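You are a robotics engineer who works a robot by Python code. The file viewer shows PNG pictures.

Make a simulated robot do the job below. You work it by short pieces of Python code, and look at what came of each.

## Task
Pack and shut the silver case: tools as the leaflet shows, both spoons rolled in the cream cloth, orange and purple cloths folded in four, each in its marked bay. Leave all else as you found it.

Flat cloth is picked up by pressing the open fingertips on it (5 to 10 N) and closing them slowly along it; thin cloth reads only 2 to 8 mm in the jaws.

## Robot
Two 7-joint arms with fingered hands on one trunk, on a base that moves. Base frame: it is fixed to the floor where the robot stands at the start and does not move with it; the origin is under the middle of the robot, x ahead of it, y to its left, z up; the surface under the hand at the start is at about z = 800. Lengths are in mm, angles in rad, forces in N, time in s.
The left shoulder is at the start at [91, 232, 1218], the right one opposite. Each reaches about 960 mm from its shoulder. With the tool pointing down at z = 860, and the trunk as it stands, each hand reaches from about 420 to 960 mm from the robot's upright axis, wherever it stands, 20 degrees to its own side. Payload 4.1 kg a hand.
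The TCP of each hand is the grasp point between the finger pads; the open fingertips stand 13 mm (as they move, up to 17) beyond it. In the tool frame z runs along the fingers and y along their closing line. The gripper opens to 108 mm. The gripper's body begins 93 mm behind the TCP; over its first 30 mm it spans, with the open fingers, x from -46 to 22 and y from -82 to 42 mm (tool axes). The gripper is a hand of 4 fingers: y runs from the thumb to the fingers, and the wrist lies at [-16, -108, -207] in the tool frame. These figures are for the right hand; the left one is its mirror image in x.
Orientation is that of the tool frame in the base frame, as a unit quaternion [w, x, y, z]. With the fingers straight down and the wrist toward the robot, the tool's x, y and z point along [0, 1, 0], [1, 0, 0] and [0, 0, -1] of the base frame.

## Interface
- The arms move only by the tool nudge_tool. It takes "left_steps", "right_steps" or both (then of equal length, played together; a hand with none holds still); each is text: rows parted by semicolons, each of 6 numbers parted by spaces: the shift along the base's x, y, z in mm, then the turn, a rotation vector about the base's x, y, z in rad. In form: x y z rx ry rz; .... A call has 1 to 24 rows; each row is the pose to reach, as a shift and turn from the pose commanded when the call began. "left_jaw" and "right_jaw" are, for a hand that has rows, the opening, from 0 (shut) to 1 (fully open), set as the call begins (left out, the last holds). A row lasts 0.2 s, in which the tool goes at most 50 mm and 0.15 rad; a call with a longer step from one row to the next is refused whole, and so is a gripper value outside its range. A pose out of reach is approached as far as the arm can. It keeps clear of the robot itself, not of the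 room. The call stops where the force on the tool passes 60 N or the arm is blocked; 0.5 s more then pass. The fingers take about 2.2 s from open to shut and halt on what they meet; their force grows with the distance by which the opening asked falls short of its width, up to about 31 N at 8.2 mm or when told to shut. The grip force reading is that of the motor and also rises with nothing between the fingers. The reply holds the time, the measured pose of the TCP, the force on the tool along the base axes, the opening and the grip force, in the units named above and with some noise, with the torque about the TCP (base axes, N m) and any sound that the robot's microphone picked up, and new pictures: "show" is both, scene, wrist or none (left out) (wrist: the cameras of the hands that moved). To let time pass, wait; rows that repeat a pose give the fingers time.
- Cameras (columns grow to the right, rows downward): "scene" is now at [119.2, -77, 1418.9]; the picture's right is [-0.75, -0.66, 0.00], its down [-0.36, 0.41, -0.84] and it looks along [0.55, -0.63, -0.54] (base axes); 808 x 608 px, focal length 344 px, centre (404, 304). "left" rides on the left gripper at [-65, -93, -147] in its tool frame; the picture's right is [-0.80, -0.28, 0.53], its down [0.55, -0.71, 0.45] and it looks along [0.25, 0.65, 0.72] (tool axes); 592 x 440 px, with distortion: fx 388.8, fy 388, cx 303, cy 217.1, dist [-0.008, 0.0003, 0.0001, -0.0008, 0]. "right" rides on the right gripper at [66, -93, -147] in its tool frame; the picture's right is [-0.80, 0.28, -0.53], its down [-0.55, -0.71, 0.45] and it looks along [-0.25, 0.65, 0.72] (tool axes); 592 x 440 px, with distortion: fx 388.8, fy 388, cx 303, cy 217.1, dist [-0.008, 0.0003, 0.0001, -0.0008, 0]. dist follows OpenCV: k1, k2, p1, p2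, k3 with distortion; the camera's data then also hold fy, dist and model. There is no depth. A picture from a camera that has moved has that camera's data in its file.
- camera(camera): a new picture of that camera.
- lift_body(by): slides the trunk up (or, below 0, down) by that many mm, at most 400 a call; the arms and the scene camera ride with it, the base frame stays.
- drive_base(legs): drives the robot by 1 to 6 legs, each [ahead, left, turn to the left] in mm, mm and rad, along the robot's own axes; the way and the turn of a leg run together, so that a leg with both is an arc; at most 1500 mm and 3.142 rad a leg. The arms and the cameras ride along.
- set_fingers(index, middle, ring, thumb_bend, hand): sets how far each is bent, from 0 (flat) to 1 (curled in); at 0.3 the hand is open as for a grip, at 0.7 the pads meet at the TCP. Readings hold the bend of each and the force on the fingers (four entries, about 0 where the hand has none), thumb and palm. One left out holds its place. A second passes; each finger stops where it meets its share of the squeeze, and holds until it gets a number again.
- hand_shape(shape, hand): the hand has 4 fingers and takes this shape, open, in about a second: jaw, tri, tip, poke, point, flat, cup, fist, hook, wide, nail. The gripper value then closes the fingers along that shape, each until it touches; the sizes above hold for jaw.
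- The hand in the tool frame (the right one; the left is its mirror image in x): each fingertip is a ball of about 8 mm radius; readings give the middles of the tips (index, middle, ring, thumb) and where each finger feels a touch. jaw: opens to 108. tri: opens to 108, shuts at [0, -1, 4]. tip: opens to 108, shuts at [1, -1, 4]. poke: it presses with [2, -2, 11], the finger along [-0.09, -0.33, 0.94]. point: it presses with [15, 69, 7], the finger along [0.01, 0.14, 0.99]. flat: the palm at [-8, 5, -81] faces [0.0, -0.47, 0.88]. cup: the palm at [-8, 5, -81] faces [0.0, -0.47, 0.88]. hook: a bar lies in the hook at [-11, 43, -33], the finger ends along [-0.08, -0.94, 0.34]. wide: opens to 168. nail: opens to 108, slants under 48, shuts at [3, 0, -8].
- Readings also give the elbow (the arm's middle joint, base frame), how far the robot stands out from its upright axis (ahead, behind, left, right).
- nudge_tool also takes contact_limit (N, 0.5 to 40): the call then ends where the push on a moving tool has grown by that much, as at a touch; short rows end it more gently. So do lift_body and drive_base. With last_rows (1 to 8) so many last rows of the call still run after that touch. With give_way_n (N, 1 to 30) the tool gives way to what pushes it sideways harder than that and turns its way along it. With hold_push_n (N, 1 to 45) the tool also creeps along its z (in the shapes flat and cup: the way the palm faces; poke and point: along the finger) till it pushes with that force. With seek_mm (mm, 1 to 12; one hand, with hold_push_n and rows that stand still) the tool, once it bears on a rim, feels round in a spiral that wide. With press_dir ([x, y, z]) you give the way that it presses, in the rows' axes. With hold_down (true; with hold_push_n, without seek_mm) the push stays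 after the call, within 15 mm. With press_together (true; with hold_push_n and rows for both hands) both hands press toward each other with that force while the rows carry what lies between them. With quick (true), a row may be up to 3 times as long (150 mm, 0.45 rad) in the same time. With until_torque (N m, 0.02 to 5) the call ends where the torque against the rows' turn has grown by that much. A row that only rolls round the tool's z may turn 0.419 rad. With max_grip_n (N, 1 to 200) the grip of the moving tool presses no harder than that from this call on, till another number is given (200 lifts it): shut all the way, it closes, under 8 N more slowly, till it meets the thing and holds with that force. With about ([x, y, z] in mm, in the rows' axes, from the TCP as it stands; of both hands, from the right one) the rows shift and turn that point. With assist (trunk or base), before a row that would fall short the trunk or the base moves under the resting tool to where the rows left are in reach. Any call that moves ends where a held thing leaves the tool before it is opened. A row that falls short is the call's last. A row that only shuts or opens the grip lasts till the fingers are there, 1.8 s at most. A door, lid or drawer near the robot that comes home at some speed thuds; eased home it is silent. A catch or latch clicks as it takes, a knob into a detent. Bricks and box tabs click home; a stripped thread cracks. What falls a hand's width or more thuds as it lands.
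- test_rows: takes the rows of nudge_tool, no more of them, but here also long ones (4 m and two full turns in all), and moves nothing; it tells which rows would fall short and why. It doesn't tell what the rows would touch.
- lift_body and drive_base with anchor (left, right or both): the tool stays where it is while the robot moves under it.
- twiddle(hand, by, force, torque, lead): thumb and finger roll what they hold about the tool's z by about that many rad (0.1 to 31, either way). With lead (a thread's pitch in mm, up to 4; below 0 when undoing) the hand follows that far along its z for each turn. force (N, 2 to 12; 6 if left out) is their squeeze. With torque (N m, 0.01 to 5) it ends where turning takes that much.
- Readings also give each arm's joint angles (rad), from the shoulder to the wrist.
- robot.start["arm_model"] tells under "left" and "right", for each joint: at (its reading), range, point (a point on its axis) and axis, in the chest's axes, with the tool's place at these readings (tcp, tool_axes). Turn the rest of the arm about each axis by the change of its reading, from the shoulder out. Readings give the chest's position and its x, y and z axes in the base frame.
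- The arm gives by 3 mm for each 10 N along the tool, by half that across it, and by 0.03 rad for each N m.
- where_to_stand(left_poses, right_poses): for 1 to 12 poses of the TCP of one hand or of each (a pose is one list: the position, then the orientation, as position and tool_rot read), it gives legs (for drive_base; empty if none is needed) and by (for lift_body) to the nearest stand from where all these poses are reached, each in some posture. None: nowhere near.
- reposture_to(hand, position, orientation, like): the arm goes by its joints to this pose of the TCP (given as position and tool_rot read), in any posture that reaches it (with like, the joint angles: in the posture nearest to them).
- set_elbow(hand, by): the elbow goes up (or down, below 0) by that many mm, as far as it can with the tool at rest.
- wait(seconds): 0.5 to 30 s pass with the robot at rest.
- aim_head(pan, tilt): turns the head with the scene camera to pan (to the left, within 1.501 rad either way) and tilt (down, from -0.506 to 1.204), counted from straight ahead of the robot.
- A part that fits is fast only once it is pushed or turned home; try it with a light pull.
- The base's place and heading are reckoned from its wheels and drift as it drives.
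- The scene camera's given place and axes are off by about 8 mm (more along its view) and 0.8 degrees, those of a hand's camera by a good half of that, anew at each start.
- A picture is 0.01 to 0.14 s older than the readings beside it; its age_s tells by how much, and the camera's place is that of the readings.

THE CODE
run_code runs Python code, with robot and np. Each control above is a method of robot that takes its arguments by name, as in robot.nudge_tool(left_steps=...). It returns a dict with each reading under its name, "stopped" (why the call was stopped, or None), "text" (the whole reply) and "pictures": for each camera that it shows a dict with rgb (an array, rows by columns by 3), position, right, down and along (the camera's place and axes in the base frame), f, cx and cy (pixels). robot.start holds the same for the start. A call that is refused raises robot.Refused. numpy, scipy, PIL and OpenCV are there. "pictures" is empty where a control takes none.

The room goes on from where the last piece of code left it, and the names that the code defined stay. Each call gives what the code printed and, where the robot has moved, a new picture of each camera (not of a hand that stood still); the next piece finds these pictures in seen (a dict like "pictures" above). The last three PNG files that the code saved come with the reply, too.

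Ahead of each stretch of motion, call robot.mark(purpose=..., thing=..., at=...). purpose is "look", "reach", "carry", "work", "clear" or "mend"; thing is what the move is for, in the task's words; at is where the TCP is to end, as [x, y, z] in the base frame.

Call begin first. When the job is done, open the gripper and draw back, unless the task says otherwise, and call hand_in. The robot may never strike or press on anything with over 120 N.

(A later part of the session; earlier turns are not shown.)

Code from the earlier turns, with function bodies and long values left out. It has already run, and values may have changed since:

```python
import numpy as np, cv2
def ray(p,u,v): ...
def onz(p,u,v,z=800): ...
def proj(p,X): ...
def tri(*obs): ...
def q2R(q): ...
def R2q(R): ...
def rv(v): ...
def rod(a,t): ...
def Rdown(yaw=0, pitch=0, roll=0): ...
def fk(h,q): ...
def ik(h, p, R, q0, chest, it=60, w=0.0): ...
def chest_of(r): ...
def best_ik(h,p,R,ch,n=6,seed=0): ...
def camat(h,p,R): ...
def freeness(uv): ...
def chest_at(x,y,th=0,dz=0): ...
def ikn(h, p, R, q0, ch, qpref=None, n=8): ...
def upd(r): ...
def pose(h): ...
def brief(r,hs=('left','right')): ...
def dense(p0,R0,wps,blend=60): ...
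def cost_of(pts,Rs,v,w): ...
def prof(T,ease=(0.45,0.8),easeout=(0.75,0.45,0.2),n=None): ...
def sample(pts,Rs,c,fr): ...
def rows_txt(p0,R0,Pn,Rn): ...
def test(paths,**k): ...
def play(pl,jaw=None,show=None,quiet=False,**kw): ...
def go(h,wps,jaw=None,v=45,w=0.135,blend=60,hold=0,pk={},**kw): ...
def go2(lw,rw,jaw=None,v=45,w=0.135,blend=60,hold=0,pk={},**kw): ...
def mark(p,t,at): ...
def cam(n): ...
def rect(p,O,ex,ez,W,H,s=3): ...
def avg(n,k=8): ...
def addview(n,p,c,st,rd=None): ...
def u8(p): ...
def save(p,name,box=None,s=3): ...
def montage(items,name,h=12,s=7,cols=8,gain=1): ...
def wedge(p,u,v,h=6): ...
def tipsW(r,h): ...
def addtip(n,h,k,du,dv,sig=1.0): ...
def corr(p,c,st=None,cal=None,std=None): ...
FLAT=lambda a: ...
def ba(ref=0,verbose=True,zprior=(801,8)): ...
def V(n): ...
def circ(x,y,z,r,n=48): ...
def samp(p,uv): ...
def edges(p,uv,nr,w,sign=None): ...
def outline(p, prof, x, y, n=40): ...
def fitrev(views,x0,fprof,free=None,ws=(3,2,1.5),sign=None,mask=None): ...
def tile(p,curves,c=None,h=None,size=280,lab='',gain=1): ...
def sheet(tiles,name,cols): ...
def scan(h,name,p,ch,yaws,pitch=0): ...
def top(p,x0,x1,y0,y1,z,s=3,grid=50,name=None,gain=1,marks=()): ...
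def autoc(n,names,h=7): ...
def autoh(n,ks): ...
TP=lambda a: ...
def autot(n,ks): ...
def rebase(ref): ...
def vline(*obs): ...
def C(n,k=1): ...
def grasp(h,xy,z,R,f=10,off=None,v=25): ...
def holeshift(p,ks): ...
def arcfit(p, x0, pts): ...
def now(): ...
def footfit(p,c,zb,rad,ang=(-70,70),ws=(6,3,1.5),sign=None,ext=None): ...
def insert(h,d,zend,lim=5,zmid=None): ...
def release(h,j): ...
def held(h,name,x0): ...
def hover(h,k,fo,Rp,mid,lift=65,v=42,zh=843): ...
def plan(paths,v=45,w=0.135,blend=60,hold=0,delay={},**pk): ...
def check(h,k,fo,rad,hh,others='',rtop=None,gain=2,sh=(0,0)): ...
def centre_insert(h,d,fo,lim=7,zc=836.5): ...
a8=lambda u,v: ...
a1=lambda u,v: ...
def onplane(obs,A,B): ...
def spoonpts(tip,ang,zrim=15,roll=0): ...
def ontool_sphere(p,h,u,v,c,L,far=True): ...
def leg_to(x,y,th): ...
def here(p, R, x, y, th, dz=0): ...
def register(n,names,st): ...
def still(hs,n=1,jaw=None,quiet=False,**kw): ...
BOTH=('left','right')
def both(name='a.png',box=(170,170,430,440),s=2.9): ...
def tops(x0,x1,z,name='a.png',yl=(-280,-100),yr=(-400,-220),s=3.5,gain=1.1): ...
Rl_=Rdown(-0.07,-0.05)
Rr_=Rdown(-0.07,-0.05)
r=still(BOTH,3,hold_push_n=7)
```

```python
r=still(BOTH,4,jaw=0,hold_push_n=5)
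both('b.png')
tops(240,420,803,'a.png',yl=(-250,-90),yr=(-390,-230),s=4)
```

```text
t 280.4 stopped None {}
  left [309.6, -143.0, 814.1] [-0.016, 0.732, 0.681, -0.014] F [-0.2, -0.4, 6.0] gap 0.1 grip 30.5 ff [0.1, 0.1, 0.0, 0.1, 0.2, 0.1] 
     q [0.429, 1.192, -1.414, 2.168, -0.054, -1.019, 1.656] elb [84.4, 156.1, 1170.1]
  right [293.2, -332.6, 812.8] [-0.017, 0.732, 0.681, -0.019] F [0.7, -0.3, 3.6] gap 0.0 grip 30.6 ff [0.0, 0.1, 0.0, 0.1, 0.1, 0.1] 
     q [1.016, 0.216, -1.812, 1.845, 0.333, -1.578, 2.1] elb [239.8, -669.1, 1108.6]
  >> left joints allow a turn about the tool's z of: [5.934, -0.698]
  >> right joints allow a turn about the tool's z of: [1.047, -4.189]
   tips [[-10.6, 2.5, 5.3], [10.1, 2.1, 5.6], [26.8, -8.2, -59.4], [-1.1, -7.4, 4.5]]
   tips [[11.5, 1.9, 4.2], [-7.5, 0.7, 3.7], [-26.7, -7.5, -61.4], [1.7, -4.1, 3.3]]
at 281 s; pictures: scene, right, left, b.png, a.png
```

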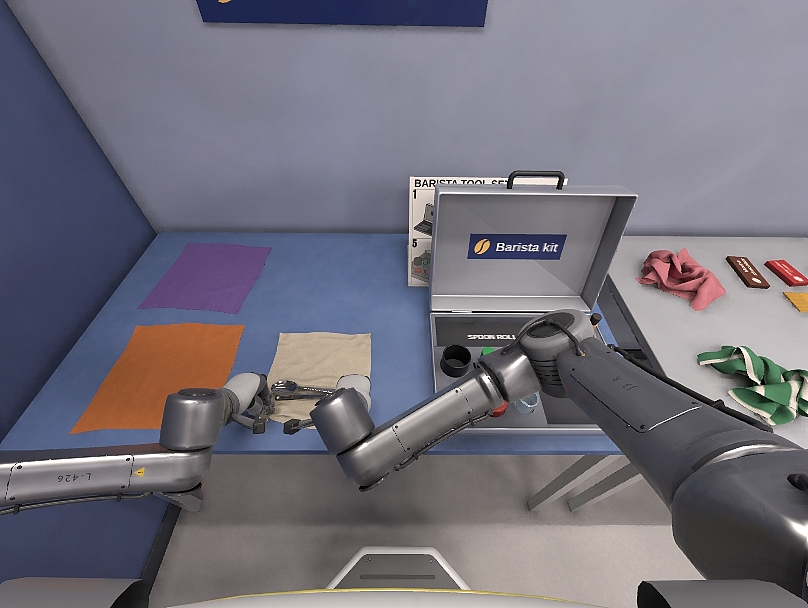

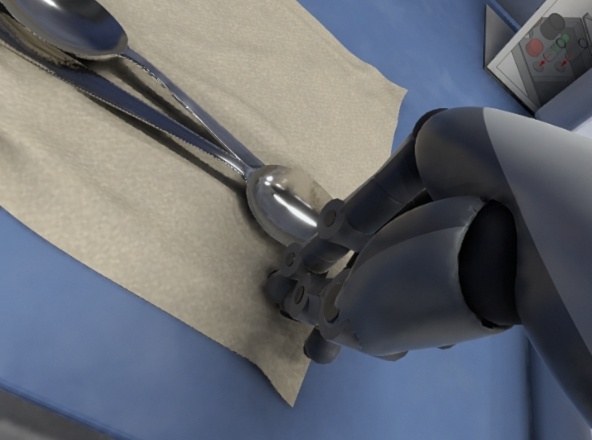

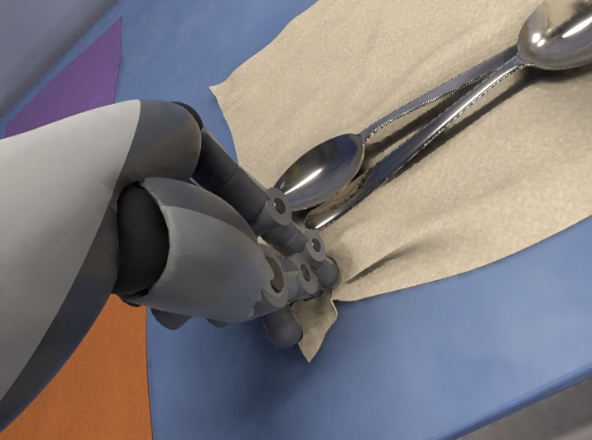

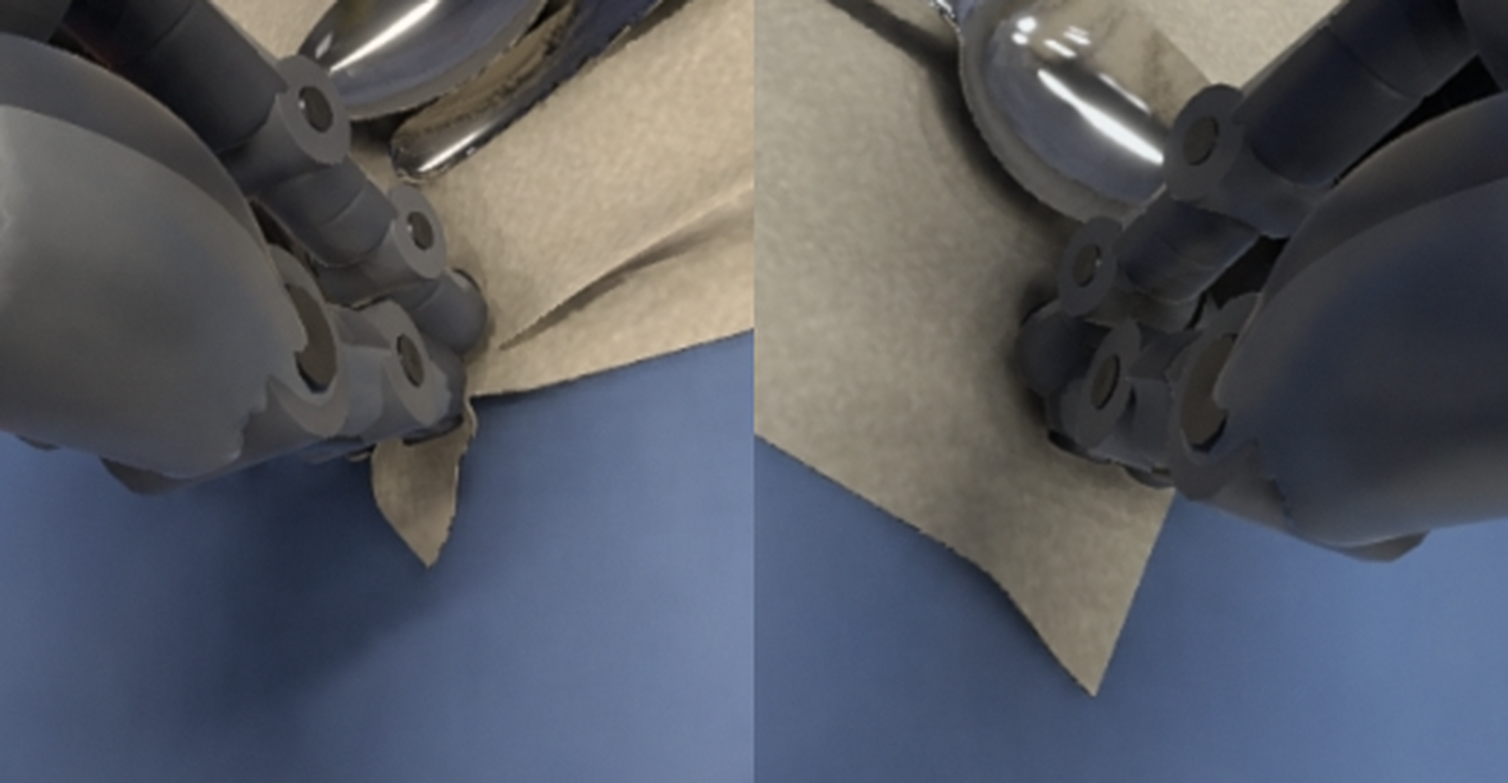

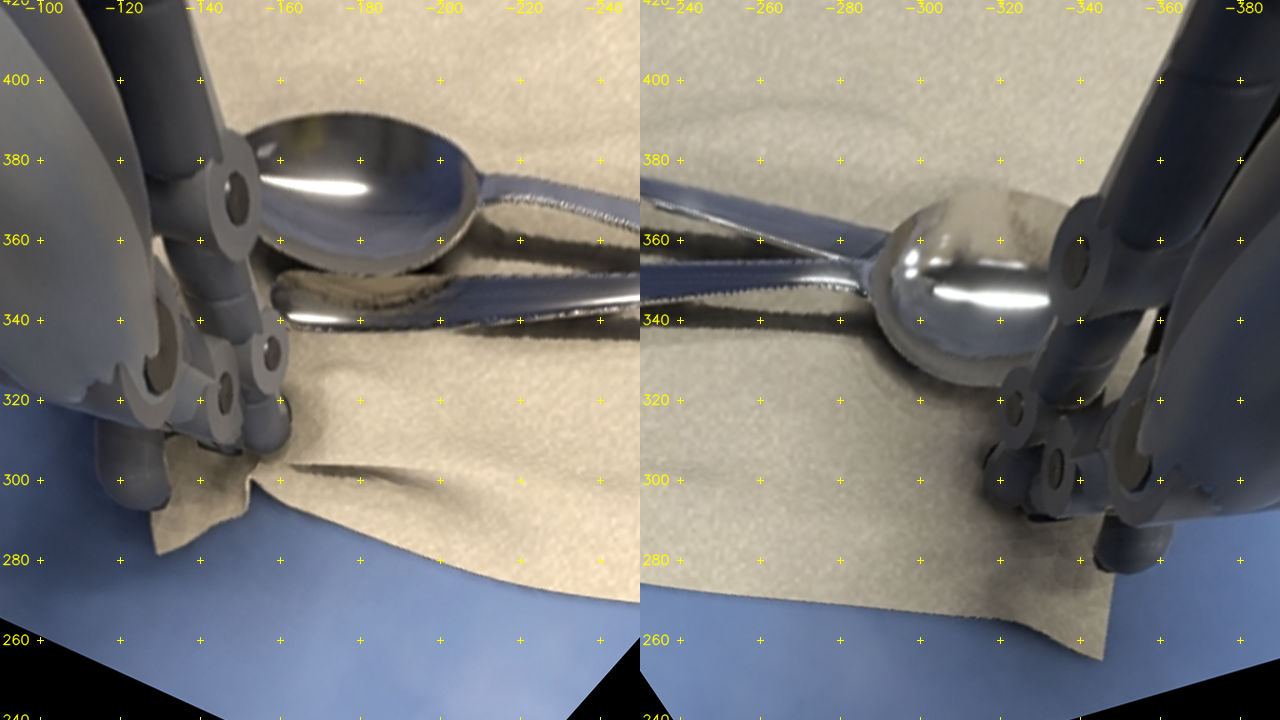

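```python
r=robot.camera(camera='left');print(r['text'][:1500])
both('b.png')
```

```text
taken
at 284 s; pictures: b.png
```

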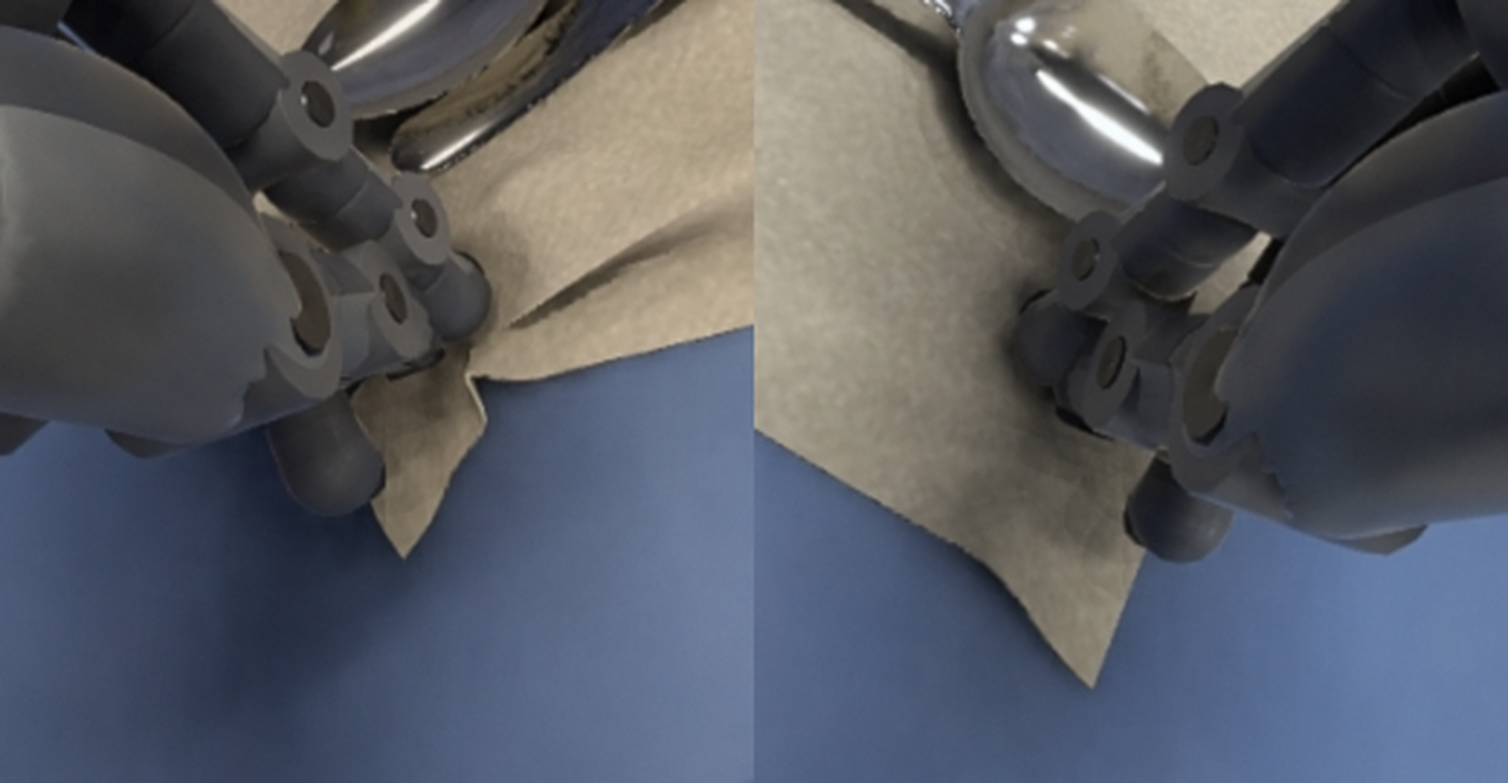

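```python
mark('mend','near edge of the cream cloth',(288,-331,813))
Rr_=Rdown(-0.07,-0.015,0.02)
r=go('right',[(np.array([293,-332,820]),Rr_,3),(np.array([288,-330,819]),Rr_)],jaw=0.22,hold=2,quiet=True)
print(r['right_fingertips'],r['left_fingertips'],r['left_wrist_force'])
tops(240,420,803,'a.png',yl=(-250,-90),yr=(-390,-230),s=4)
```

```text
[[8.8, 19.7, 4.9], [-9.0, 20.1, 3.7], [-26.9, -7.7, -58.9], [-0.7, -20.6, 4.2]] [[-12.1, 6.1, 5.9], [11.8, -16.6, -4.7], [27.5, -3.9, -71.5], [-3.1, 4.7, 0.3]] [-1.2, 0.5, 7.1]
at 285 s; pictures: scene, right, a.png
```

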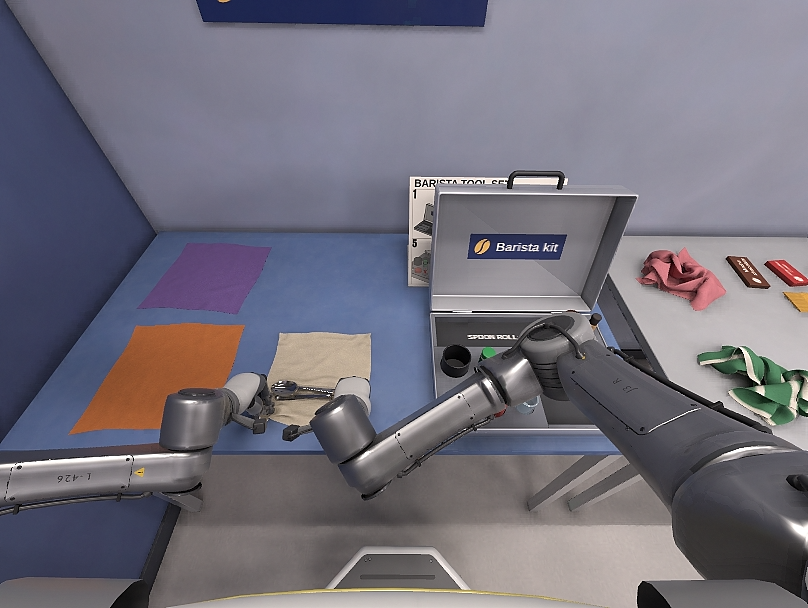

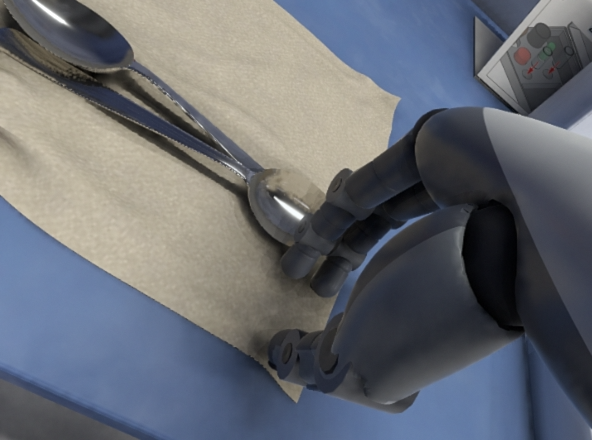

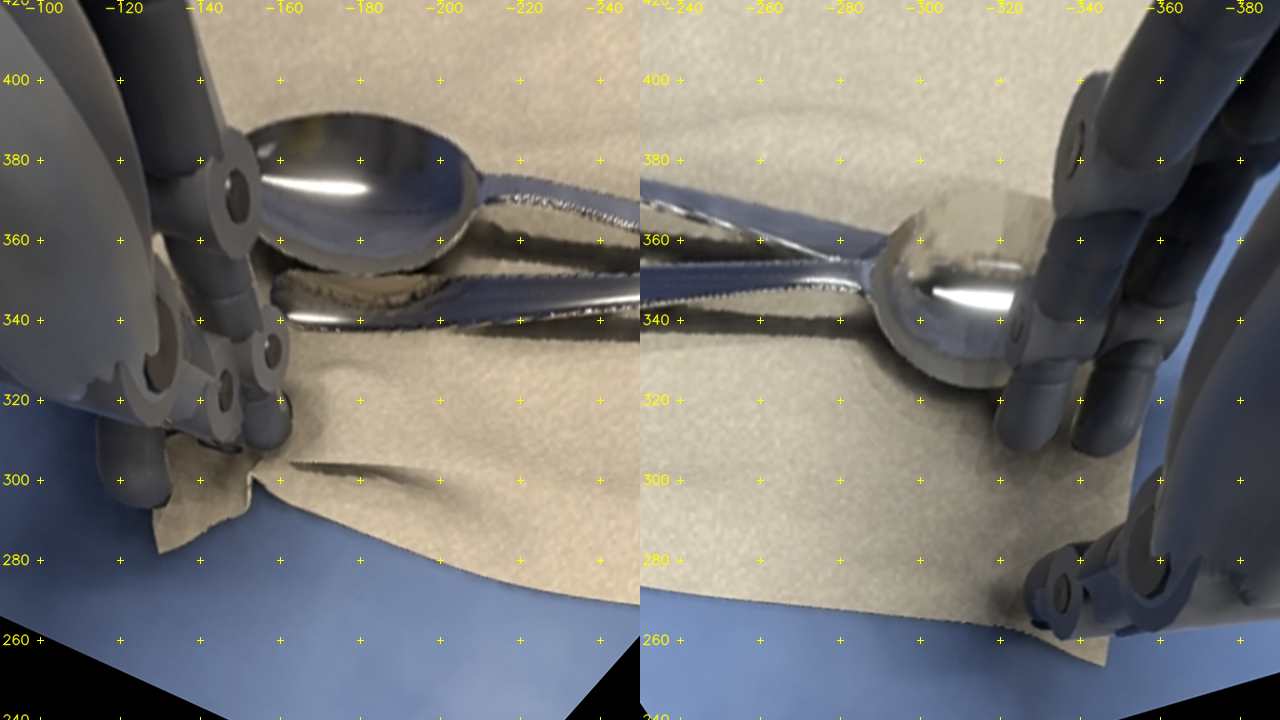

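```python
r=still(('right',),6,hold_push_n=8)
def cop(r,h):
    F=np.array(r[h+'_wrist_force']);T=np.array(r[h+'_wrist_torque'])*1000
    # contact 12 mm under TCP
    dz=-12
    x=(-T[1]+dz*F[0])/F[2]; y=(T[0]+dz*F[1])/F[2]
    return np.round([x,y],1),F
print(r['right_wrist_torque'],r.get('right_mean force'),cop(r,'right'))
```

```text
t 286.6 stopped None {}
  right [288.7, -329.4, 813.0] [-0.012, 0.732, 0.681, 0.004] F [1.6, -0.6, 6.5] gap 25.5 grip 0.1 ff [0.1, 0.1, 0.0, 0.0, 0.0, 0.0] 
     q [0.995, 0.211, -1.829, 1.852, 0.267, -1.593, 2.128] elb [233.7, -669.1, 1095.7]
  >> right joints allow a turn about the tool's z of: [1.047, -4.363]
   tips [[9.4, 19.1, 3.9], [-9.6, 18.7, 3.5], [-26.9, -7.7, -58.9], [-0.6, -19.6, 2.2]]
[-0.01, -0.14, 0.01] [0.04, -0.55, 5.44] (array([18.6, -0.4]), array([ 1.6, -0.6,  6.5]))
at 287 s; pictures: scene, right
```

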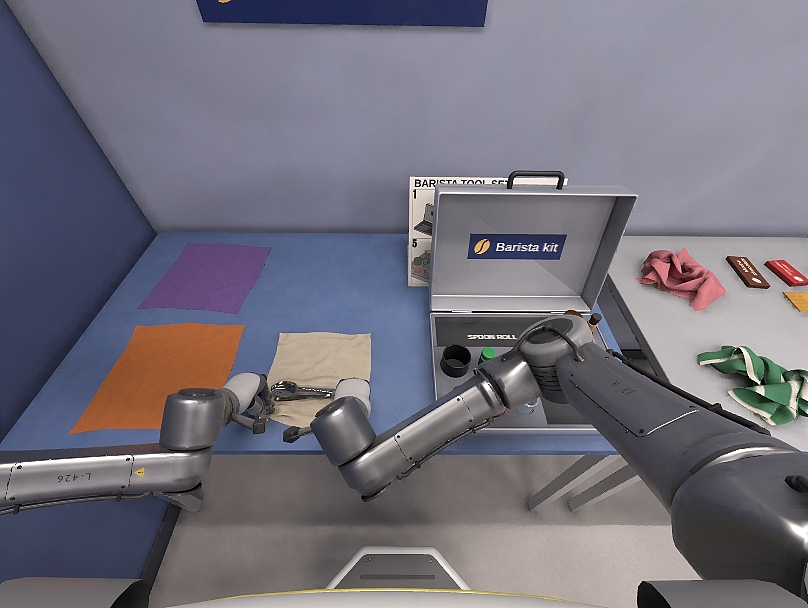

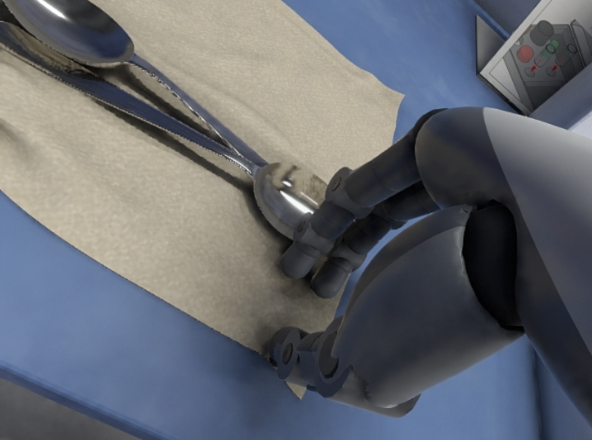

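```python
r=upd(robot.nudge_tool(right_steps='0 0 0 0 -0.01 0; 0 0 0 0 -0.022 0; 0 0 0 0 -0.022 0; 0 0 0 0 -0.022 0',hold_push_n=8))
brief(r,('right',));print(r['right_wrist_torque'],r.get('right_mean force'),cop(r,'right'))
```

```text
t 288.1 stopped None {}
  right [287.5, -328.3, 813.1] [-0.005, 0.732, 0.681, 0.01] F [-0.1, -0.4, 8.4] gap 23.6 grip 0.1 ff [0.1, 0.0, 0.0, 0.0, 2.2, 0.1] 
     q [0.993, 0.208, -1.838, 1.852, 0.25, -1.604, 2.135] elb [230.4, -667.5, 1100.7]
  >> right joints allow a turn about the tool's z of: [1.047, -4.363]
[-0.01, 0.12, 0.03] [-0.44, -0.82, 7.19] (array([-14.1,  -0.6]), array([-0.1, -0.4,  8.4]))
at 288 s; pictures: scene
```

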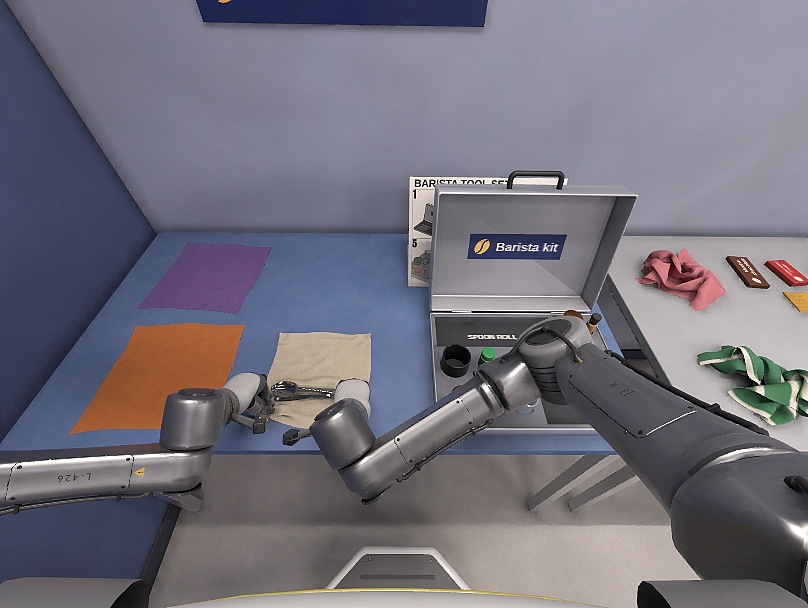

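```python
r=still(('right',),3,jaw=0,hold_push_n=7)
both('b.png')
```

```text
t 289.2 stopped None {}
  right [287.1, -328.5, 814.0] [-0.006, 0.732, 0.681, 0.009] F [-2.3, 0.3, 9.4] gap 0.0 grip 0.0 ff [0.1, 0.0, 0.0, 0.0, 2.4, 0.1] 
     q [0.993, 0.209, -1.836, 1.855, 0.25, -1.604, 2.133] elb [231.0, -667.0, 1100.0]
  >> right joints allow a turn about the tool's z of: [1.047, -4.363]
   tips [[10.9, 6.6, 5.3], [-9.2, 5.4, 4.6], [-26.9, -7.7, -58.9], [1.1, -8.5, 3.5]]
at 289 s; pictures: scene, right, b.png
```

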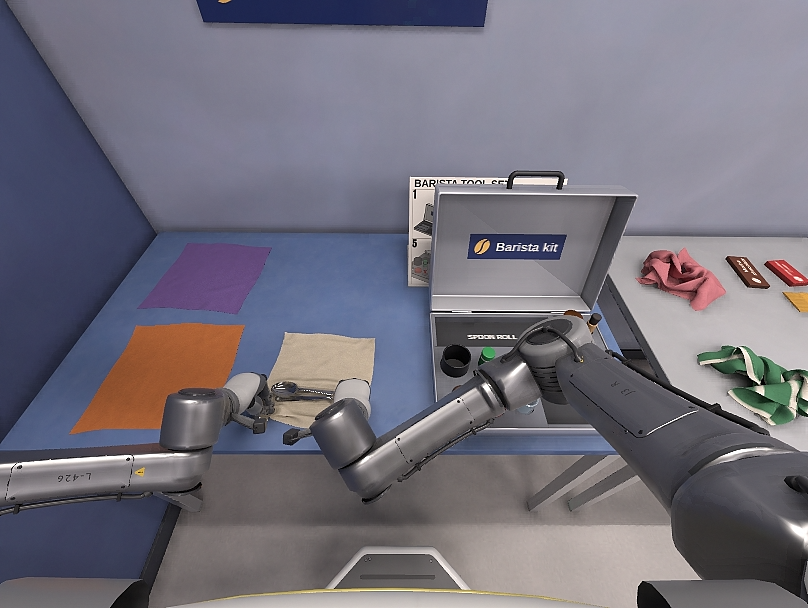

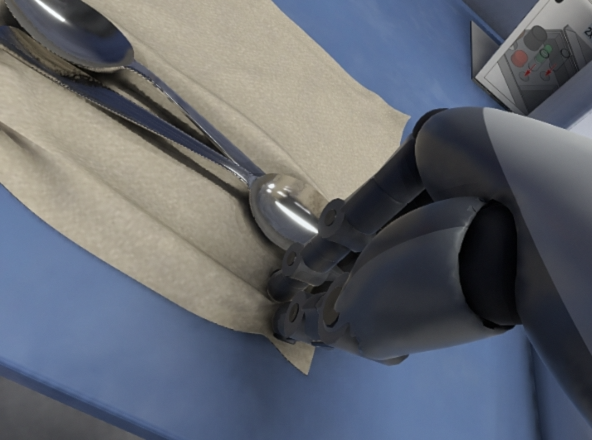

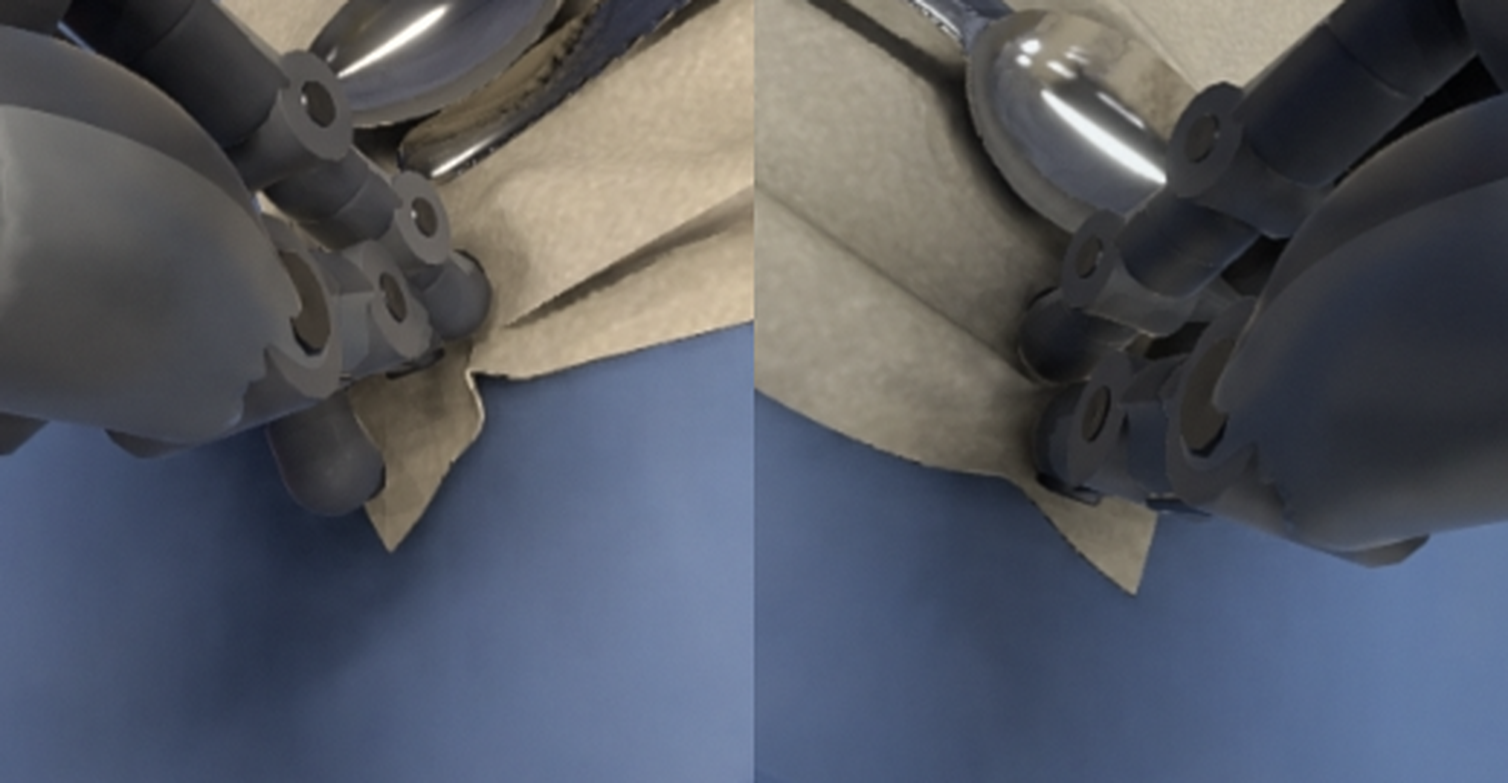

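```python
mark('work','cream cloth: fold the near flap over the spoons',(316,-143,830))
Rl_=Rdown(-0.07,-0.02);Rr_=Rdown(-0.07,0.0,0.02)
r=go2([(np.array([310,-143,817]),Rl_,2),(np.array([315,-143,830]),Rl_)],[(np.array([287.5,-328.5,817]),Rr_,2),(np.array([292,-329,830]),Rr_)],jaw=(0,0),v=6)
for h in BOTH: print(r[h+'_fingertips'])
both('b.png')
tops(240,420,806,'a.png',yl=(-250,-90),yr=(-390,-230),s=4)
```

```text
t 291.1 stopped None {}
  left [314.7, -143.7, 826.9] [-0.011, 0.732, 0.681, -0.007] F [-0.3, 0.5, 0.8] gap 0.1 grip 30.6 ff [0.0, 0.0, 0.1, 0.0, 0.1, 0.0] 
     q [0.436, 1.208, -1.4, 2.194, -0.051, -1.031, 1.649] elb [82.3, 159.2, 1175.4]
  right [293.5, -329.4, 826.5] [-0.005, 0.732, 0.681, 0.009] F [-0.6, -0.1, 0.3] gap 0.0 grip 30.7 ff [0.0, 0.0, 0.0, 0.0, 0.0, 0.0] 
     q [1.007, 0.222, -1.812, 1.883, 0.265, -1.623, 2.117] elb [236.4, -670.6, 1105.6]
  >> left joints allow a turn about the tool's z of: [5.934, -0.698]
  >> right joints allow a turn about the tool's z of: [1.047, -4.363]
[[-10.4, 7.8, 5.7], [11.0, -6.9, -2.6], [27.9, -7.6, -63.3], [-2.6, 3.1, 0.3]]
[[12.5, 4.1, 5.0], [-9.6, 1.1, 3.9], [-26.5, -3.9, -71.7], [1.8, -3.9, 4.2]]
at 292 s; pictures: scene, right, left, b.png, a.png
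```

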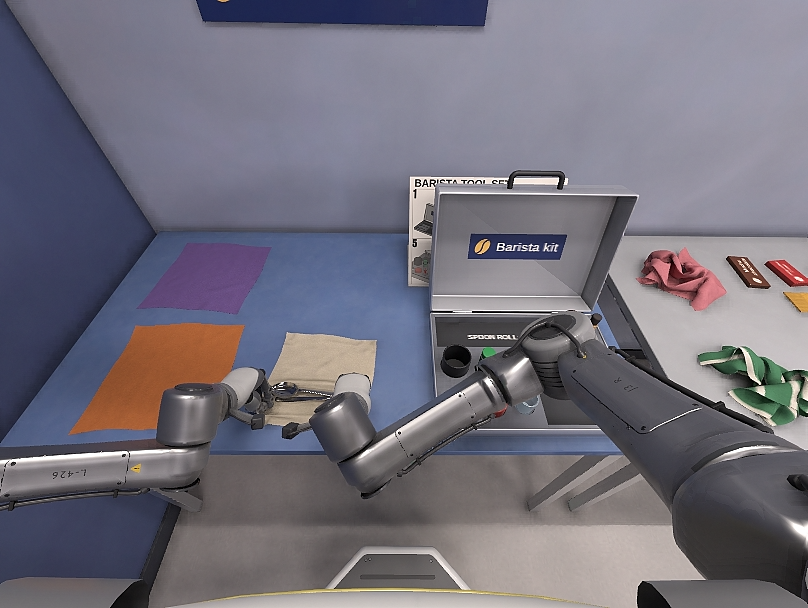

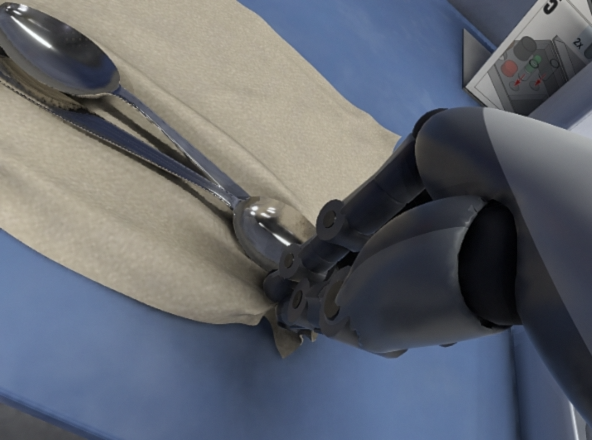

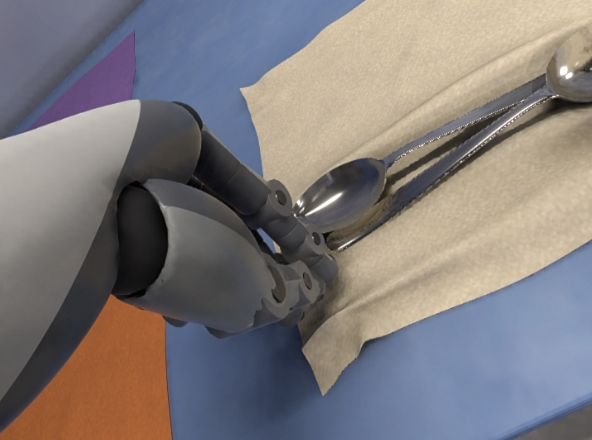

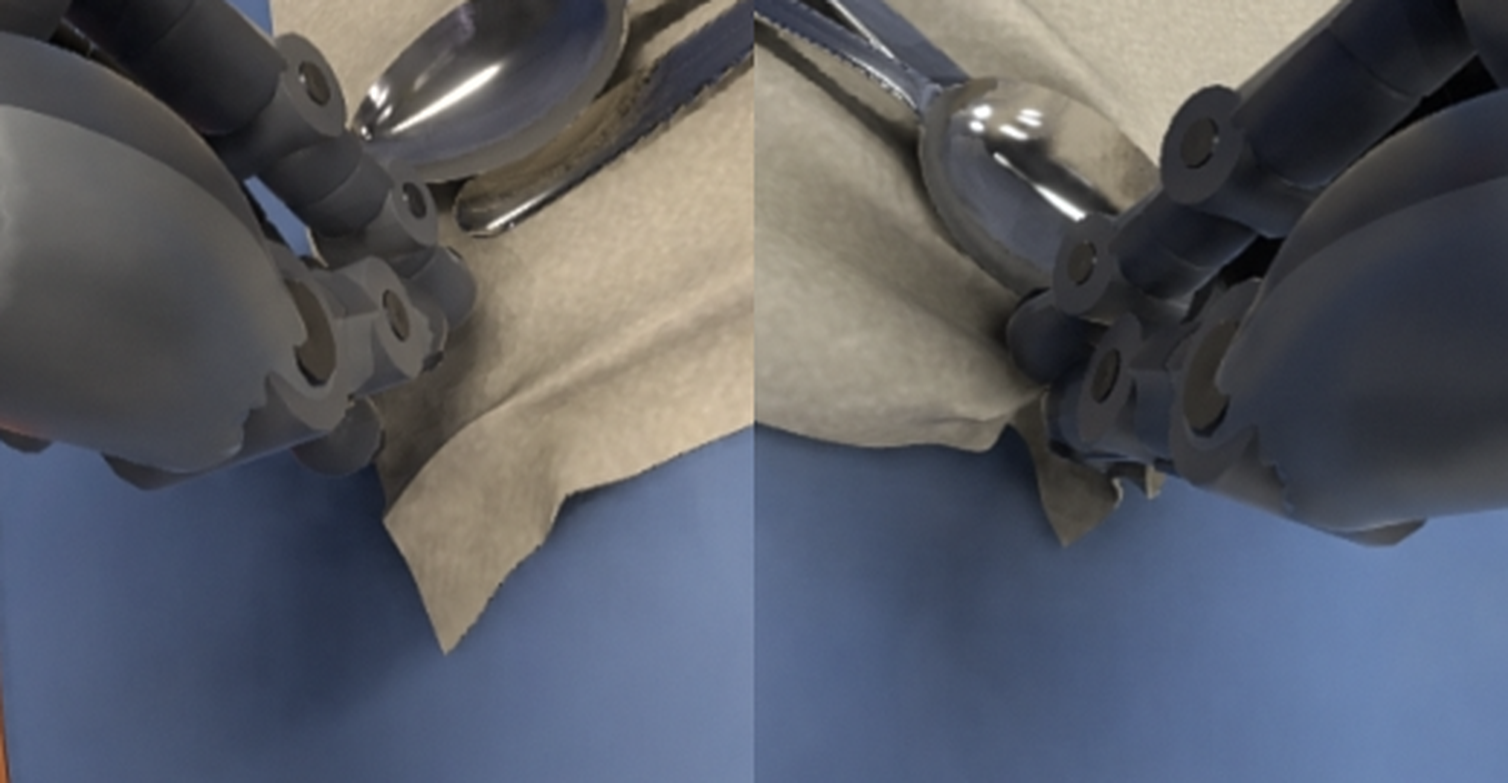

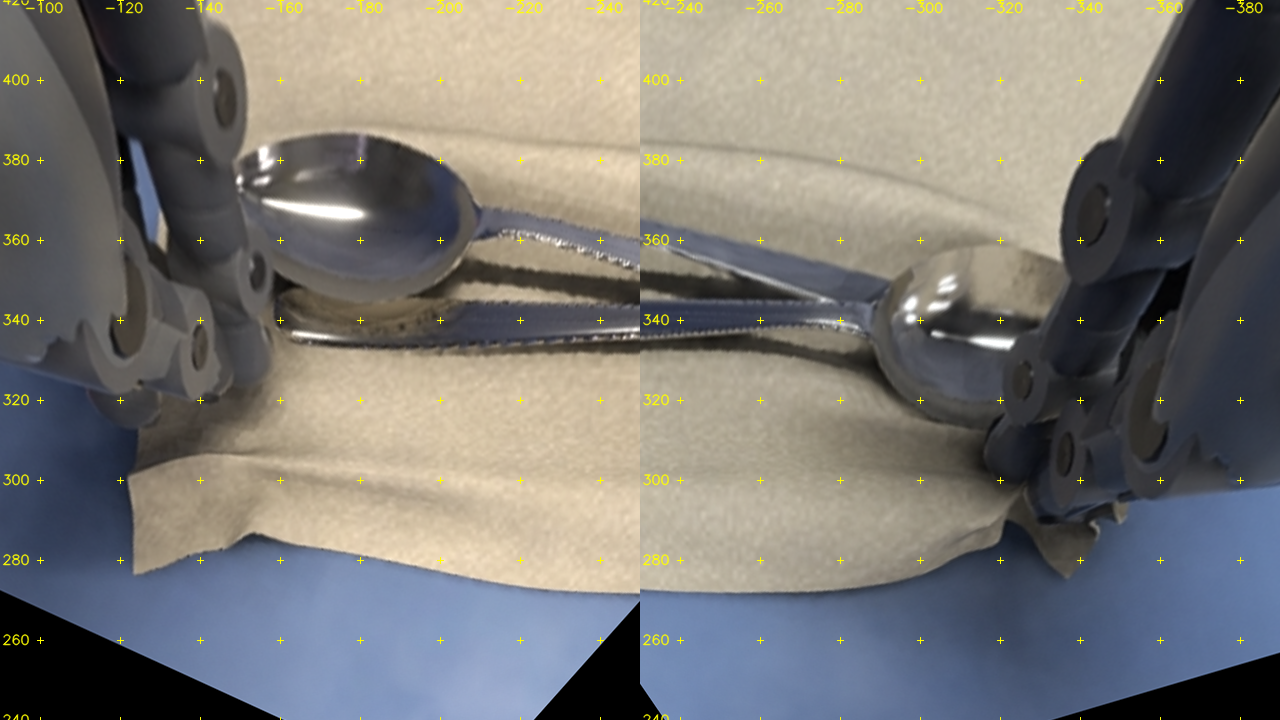

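```python
mark('mend','near edge of the cream cloth',(303,-141,813))
Rl_=Rdown(-0.07,0.0,-0.02)
r=go('left',[(np.array([303.5,-141,828]),Rl_,4),(np.array([303.5,-141,819]),Rl_)],jaw=0.21,v=10,quiet=True)
r=still(('left',),6,hold_push_n=8)
print(r['left_wrist_torque'],r.get('left_mean force'),cop(r,'left'))
both('b.png')
```

```text
t 295.0 stopped None {}
  left [304.8, -140.5, 814.3] [0.006, 0.733, 0.68, -0.008] F [-0.5, -0.5, 10.3] gap 20.4 grip 0.1 ff [0.0, 0.0, 0.1, 0.0, 2.8, 0.0] 
     q [0.368, 1.203, -1.381, 2.159, -0.145, -0.979, 1.689] elb [64.2, 161.6, 1167.7]
  >> left joints allow a turn about the tool's z of: [5.934, -0.698]
   tips [[-9.3, 19.6, 4.9], [10.3, 18.9, 4.6], [26.8, -7.3, -60.5], [1.1, -18.4, 4.5]]
[-0.04, -0.03, 0.03] [-0.18, 0.78, 5.89] (array([ 3.5, -3.3]), array([-0.5, -0.5, 10.3]))
at 295 s; pictures: scene, left, b.png
```

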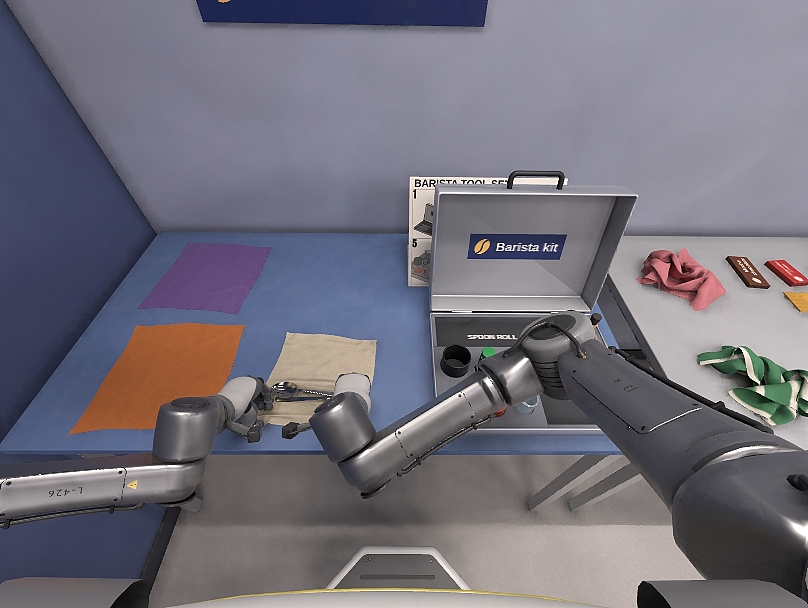

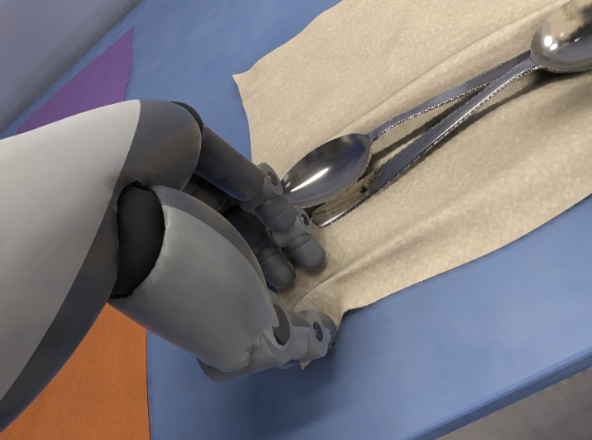

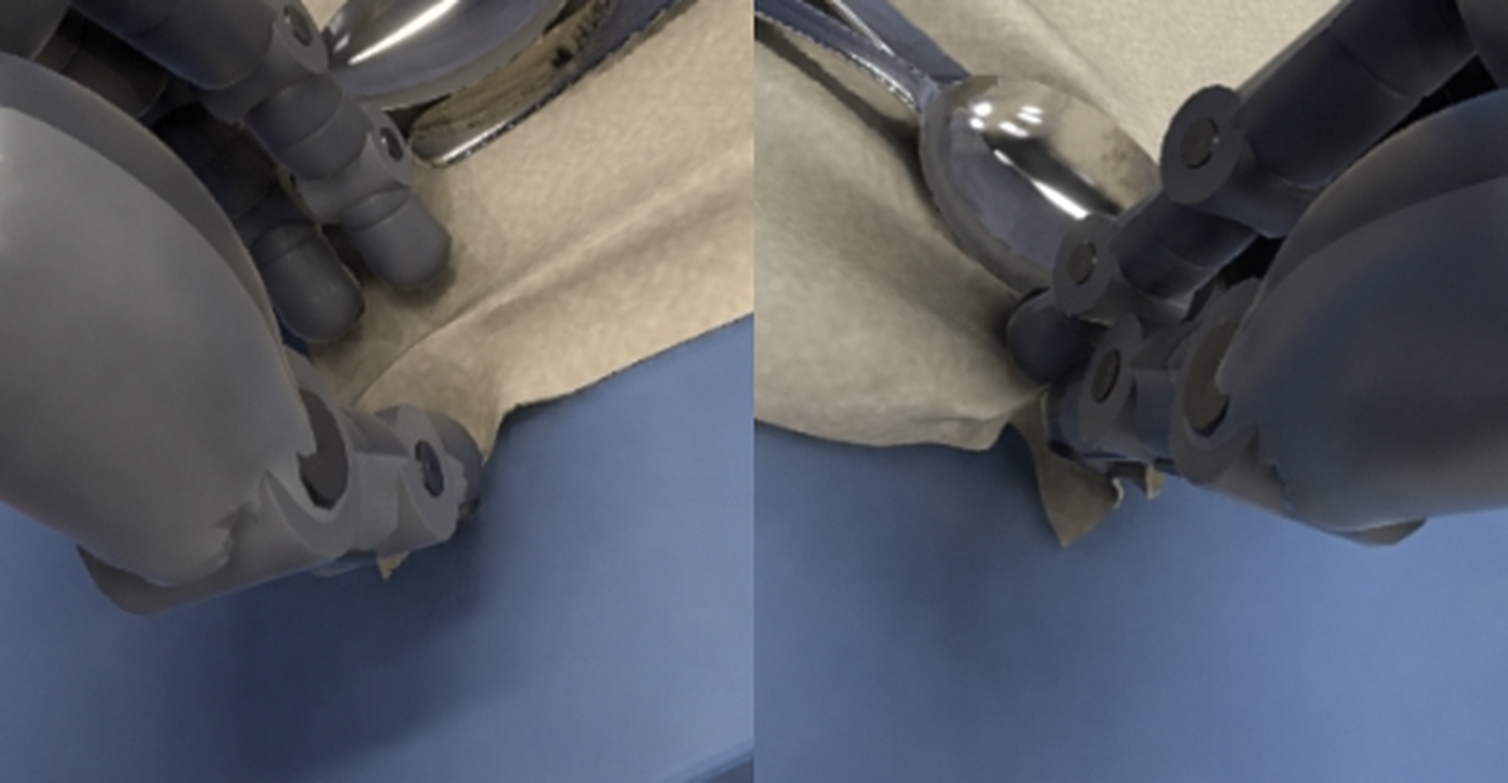

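```python
r=still(('left',),3,jaw=0,hold_push_n=7)
mark('work','cream cloth: fold the near flap over the spoons',(311,-141,828))
r=go('left',[(np.array([305,-141,817]),Rl_,2),(np.array([311,-141,828]),Rl_)],jaw=0,v=6)
for h in BOTH: print(r[h+'_fingertips'])
both('b.png')
tops(240,420,806,'a.png',yl=(-250,-90),yr=(-390,-230),s=4)
```

```text
t 296.1 stopped None {}
  left [304.9, -140.2, 814.3] [0.006, 0.733, 0.68, -0.008] F [0.0, 0.0, 7.1] gap 0.0 grip 0.1 ff [0.0, 0.1, 0.1, 0.0, 4.0, 0.0] 
     q [0.368, 1.203, -1.381, 2.161, -0.141, -0.981, 1.689] elb [64.2, 161.6, 1167.7]
  >> left joints allow a turn about the tool's z of: [5.934, -0.698]
   tips [[-10.2, 4.3, 4.1], [9.7, 4.6, 3.5], [26.8, -7.3, -60.5], [-0.9, -9.2, 4.6]]
t 297.7 stopped None {}
  left [309.4, -141.5, 824.3] [0.007, 0.729, 0.684, -0.007] F [1.0, 0.1, -0.4] gap 0.0 grip 30.6 ff [0.0, 0.0, 0.0, 0.0, 0.0, 0.0] 
     q [0.382, 1.213, -1.37, 2.185, -0.113, -1.002, 1.681] elb [69.4, 163.1, 1168.5]
  >> left joints allow a turn about the tool's z of: [5.934, -0.698]
[[-9.9, 2.6, 4.8], [9.2, 0.8, 4.0], [27.1, -5.8, -69.8], [-1.3, -7.0, 3.7]]
[[12.5, 4.1, 5.0], [-9.6, 1.1, 3.9], [-26.5, -3.9, -71.7], [1.8, -3.9, 4.2]]
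at 298 s; pictures: scene, left, b.png, a.png
```

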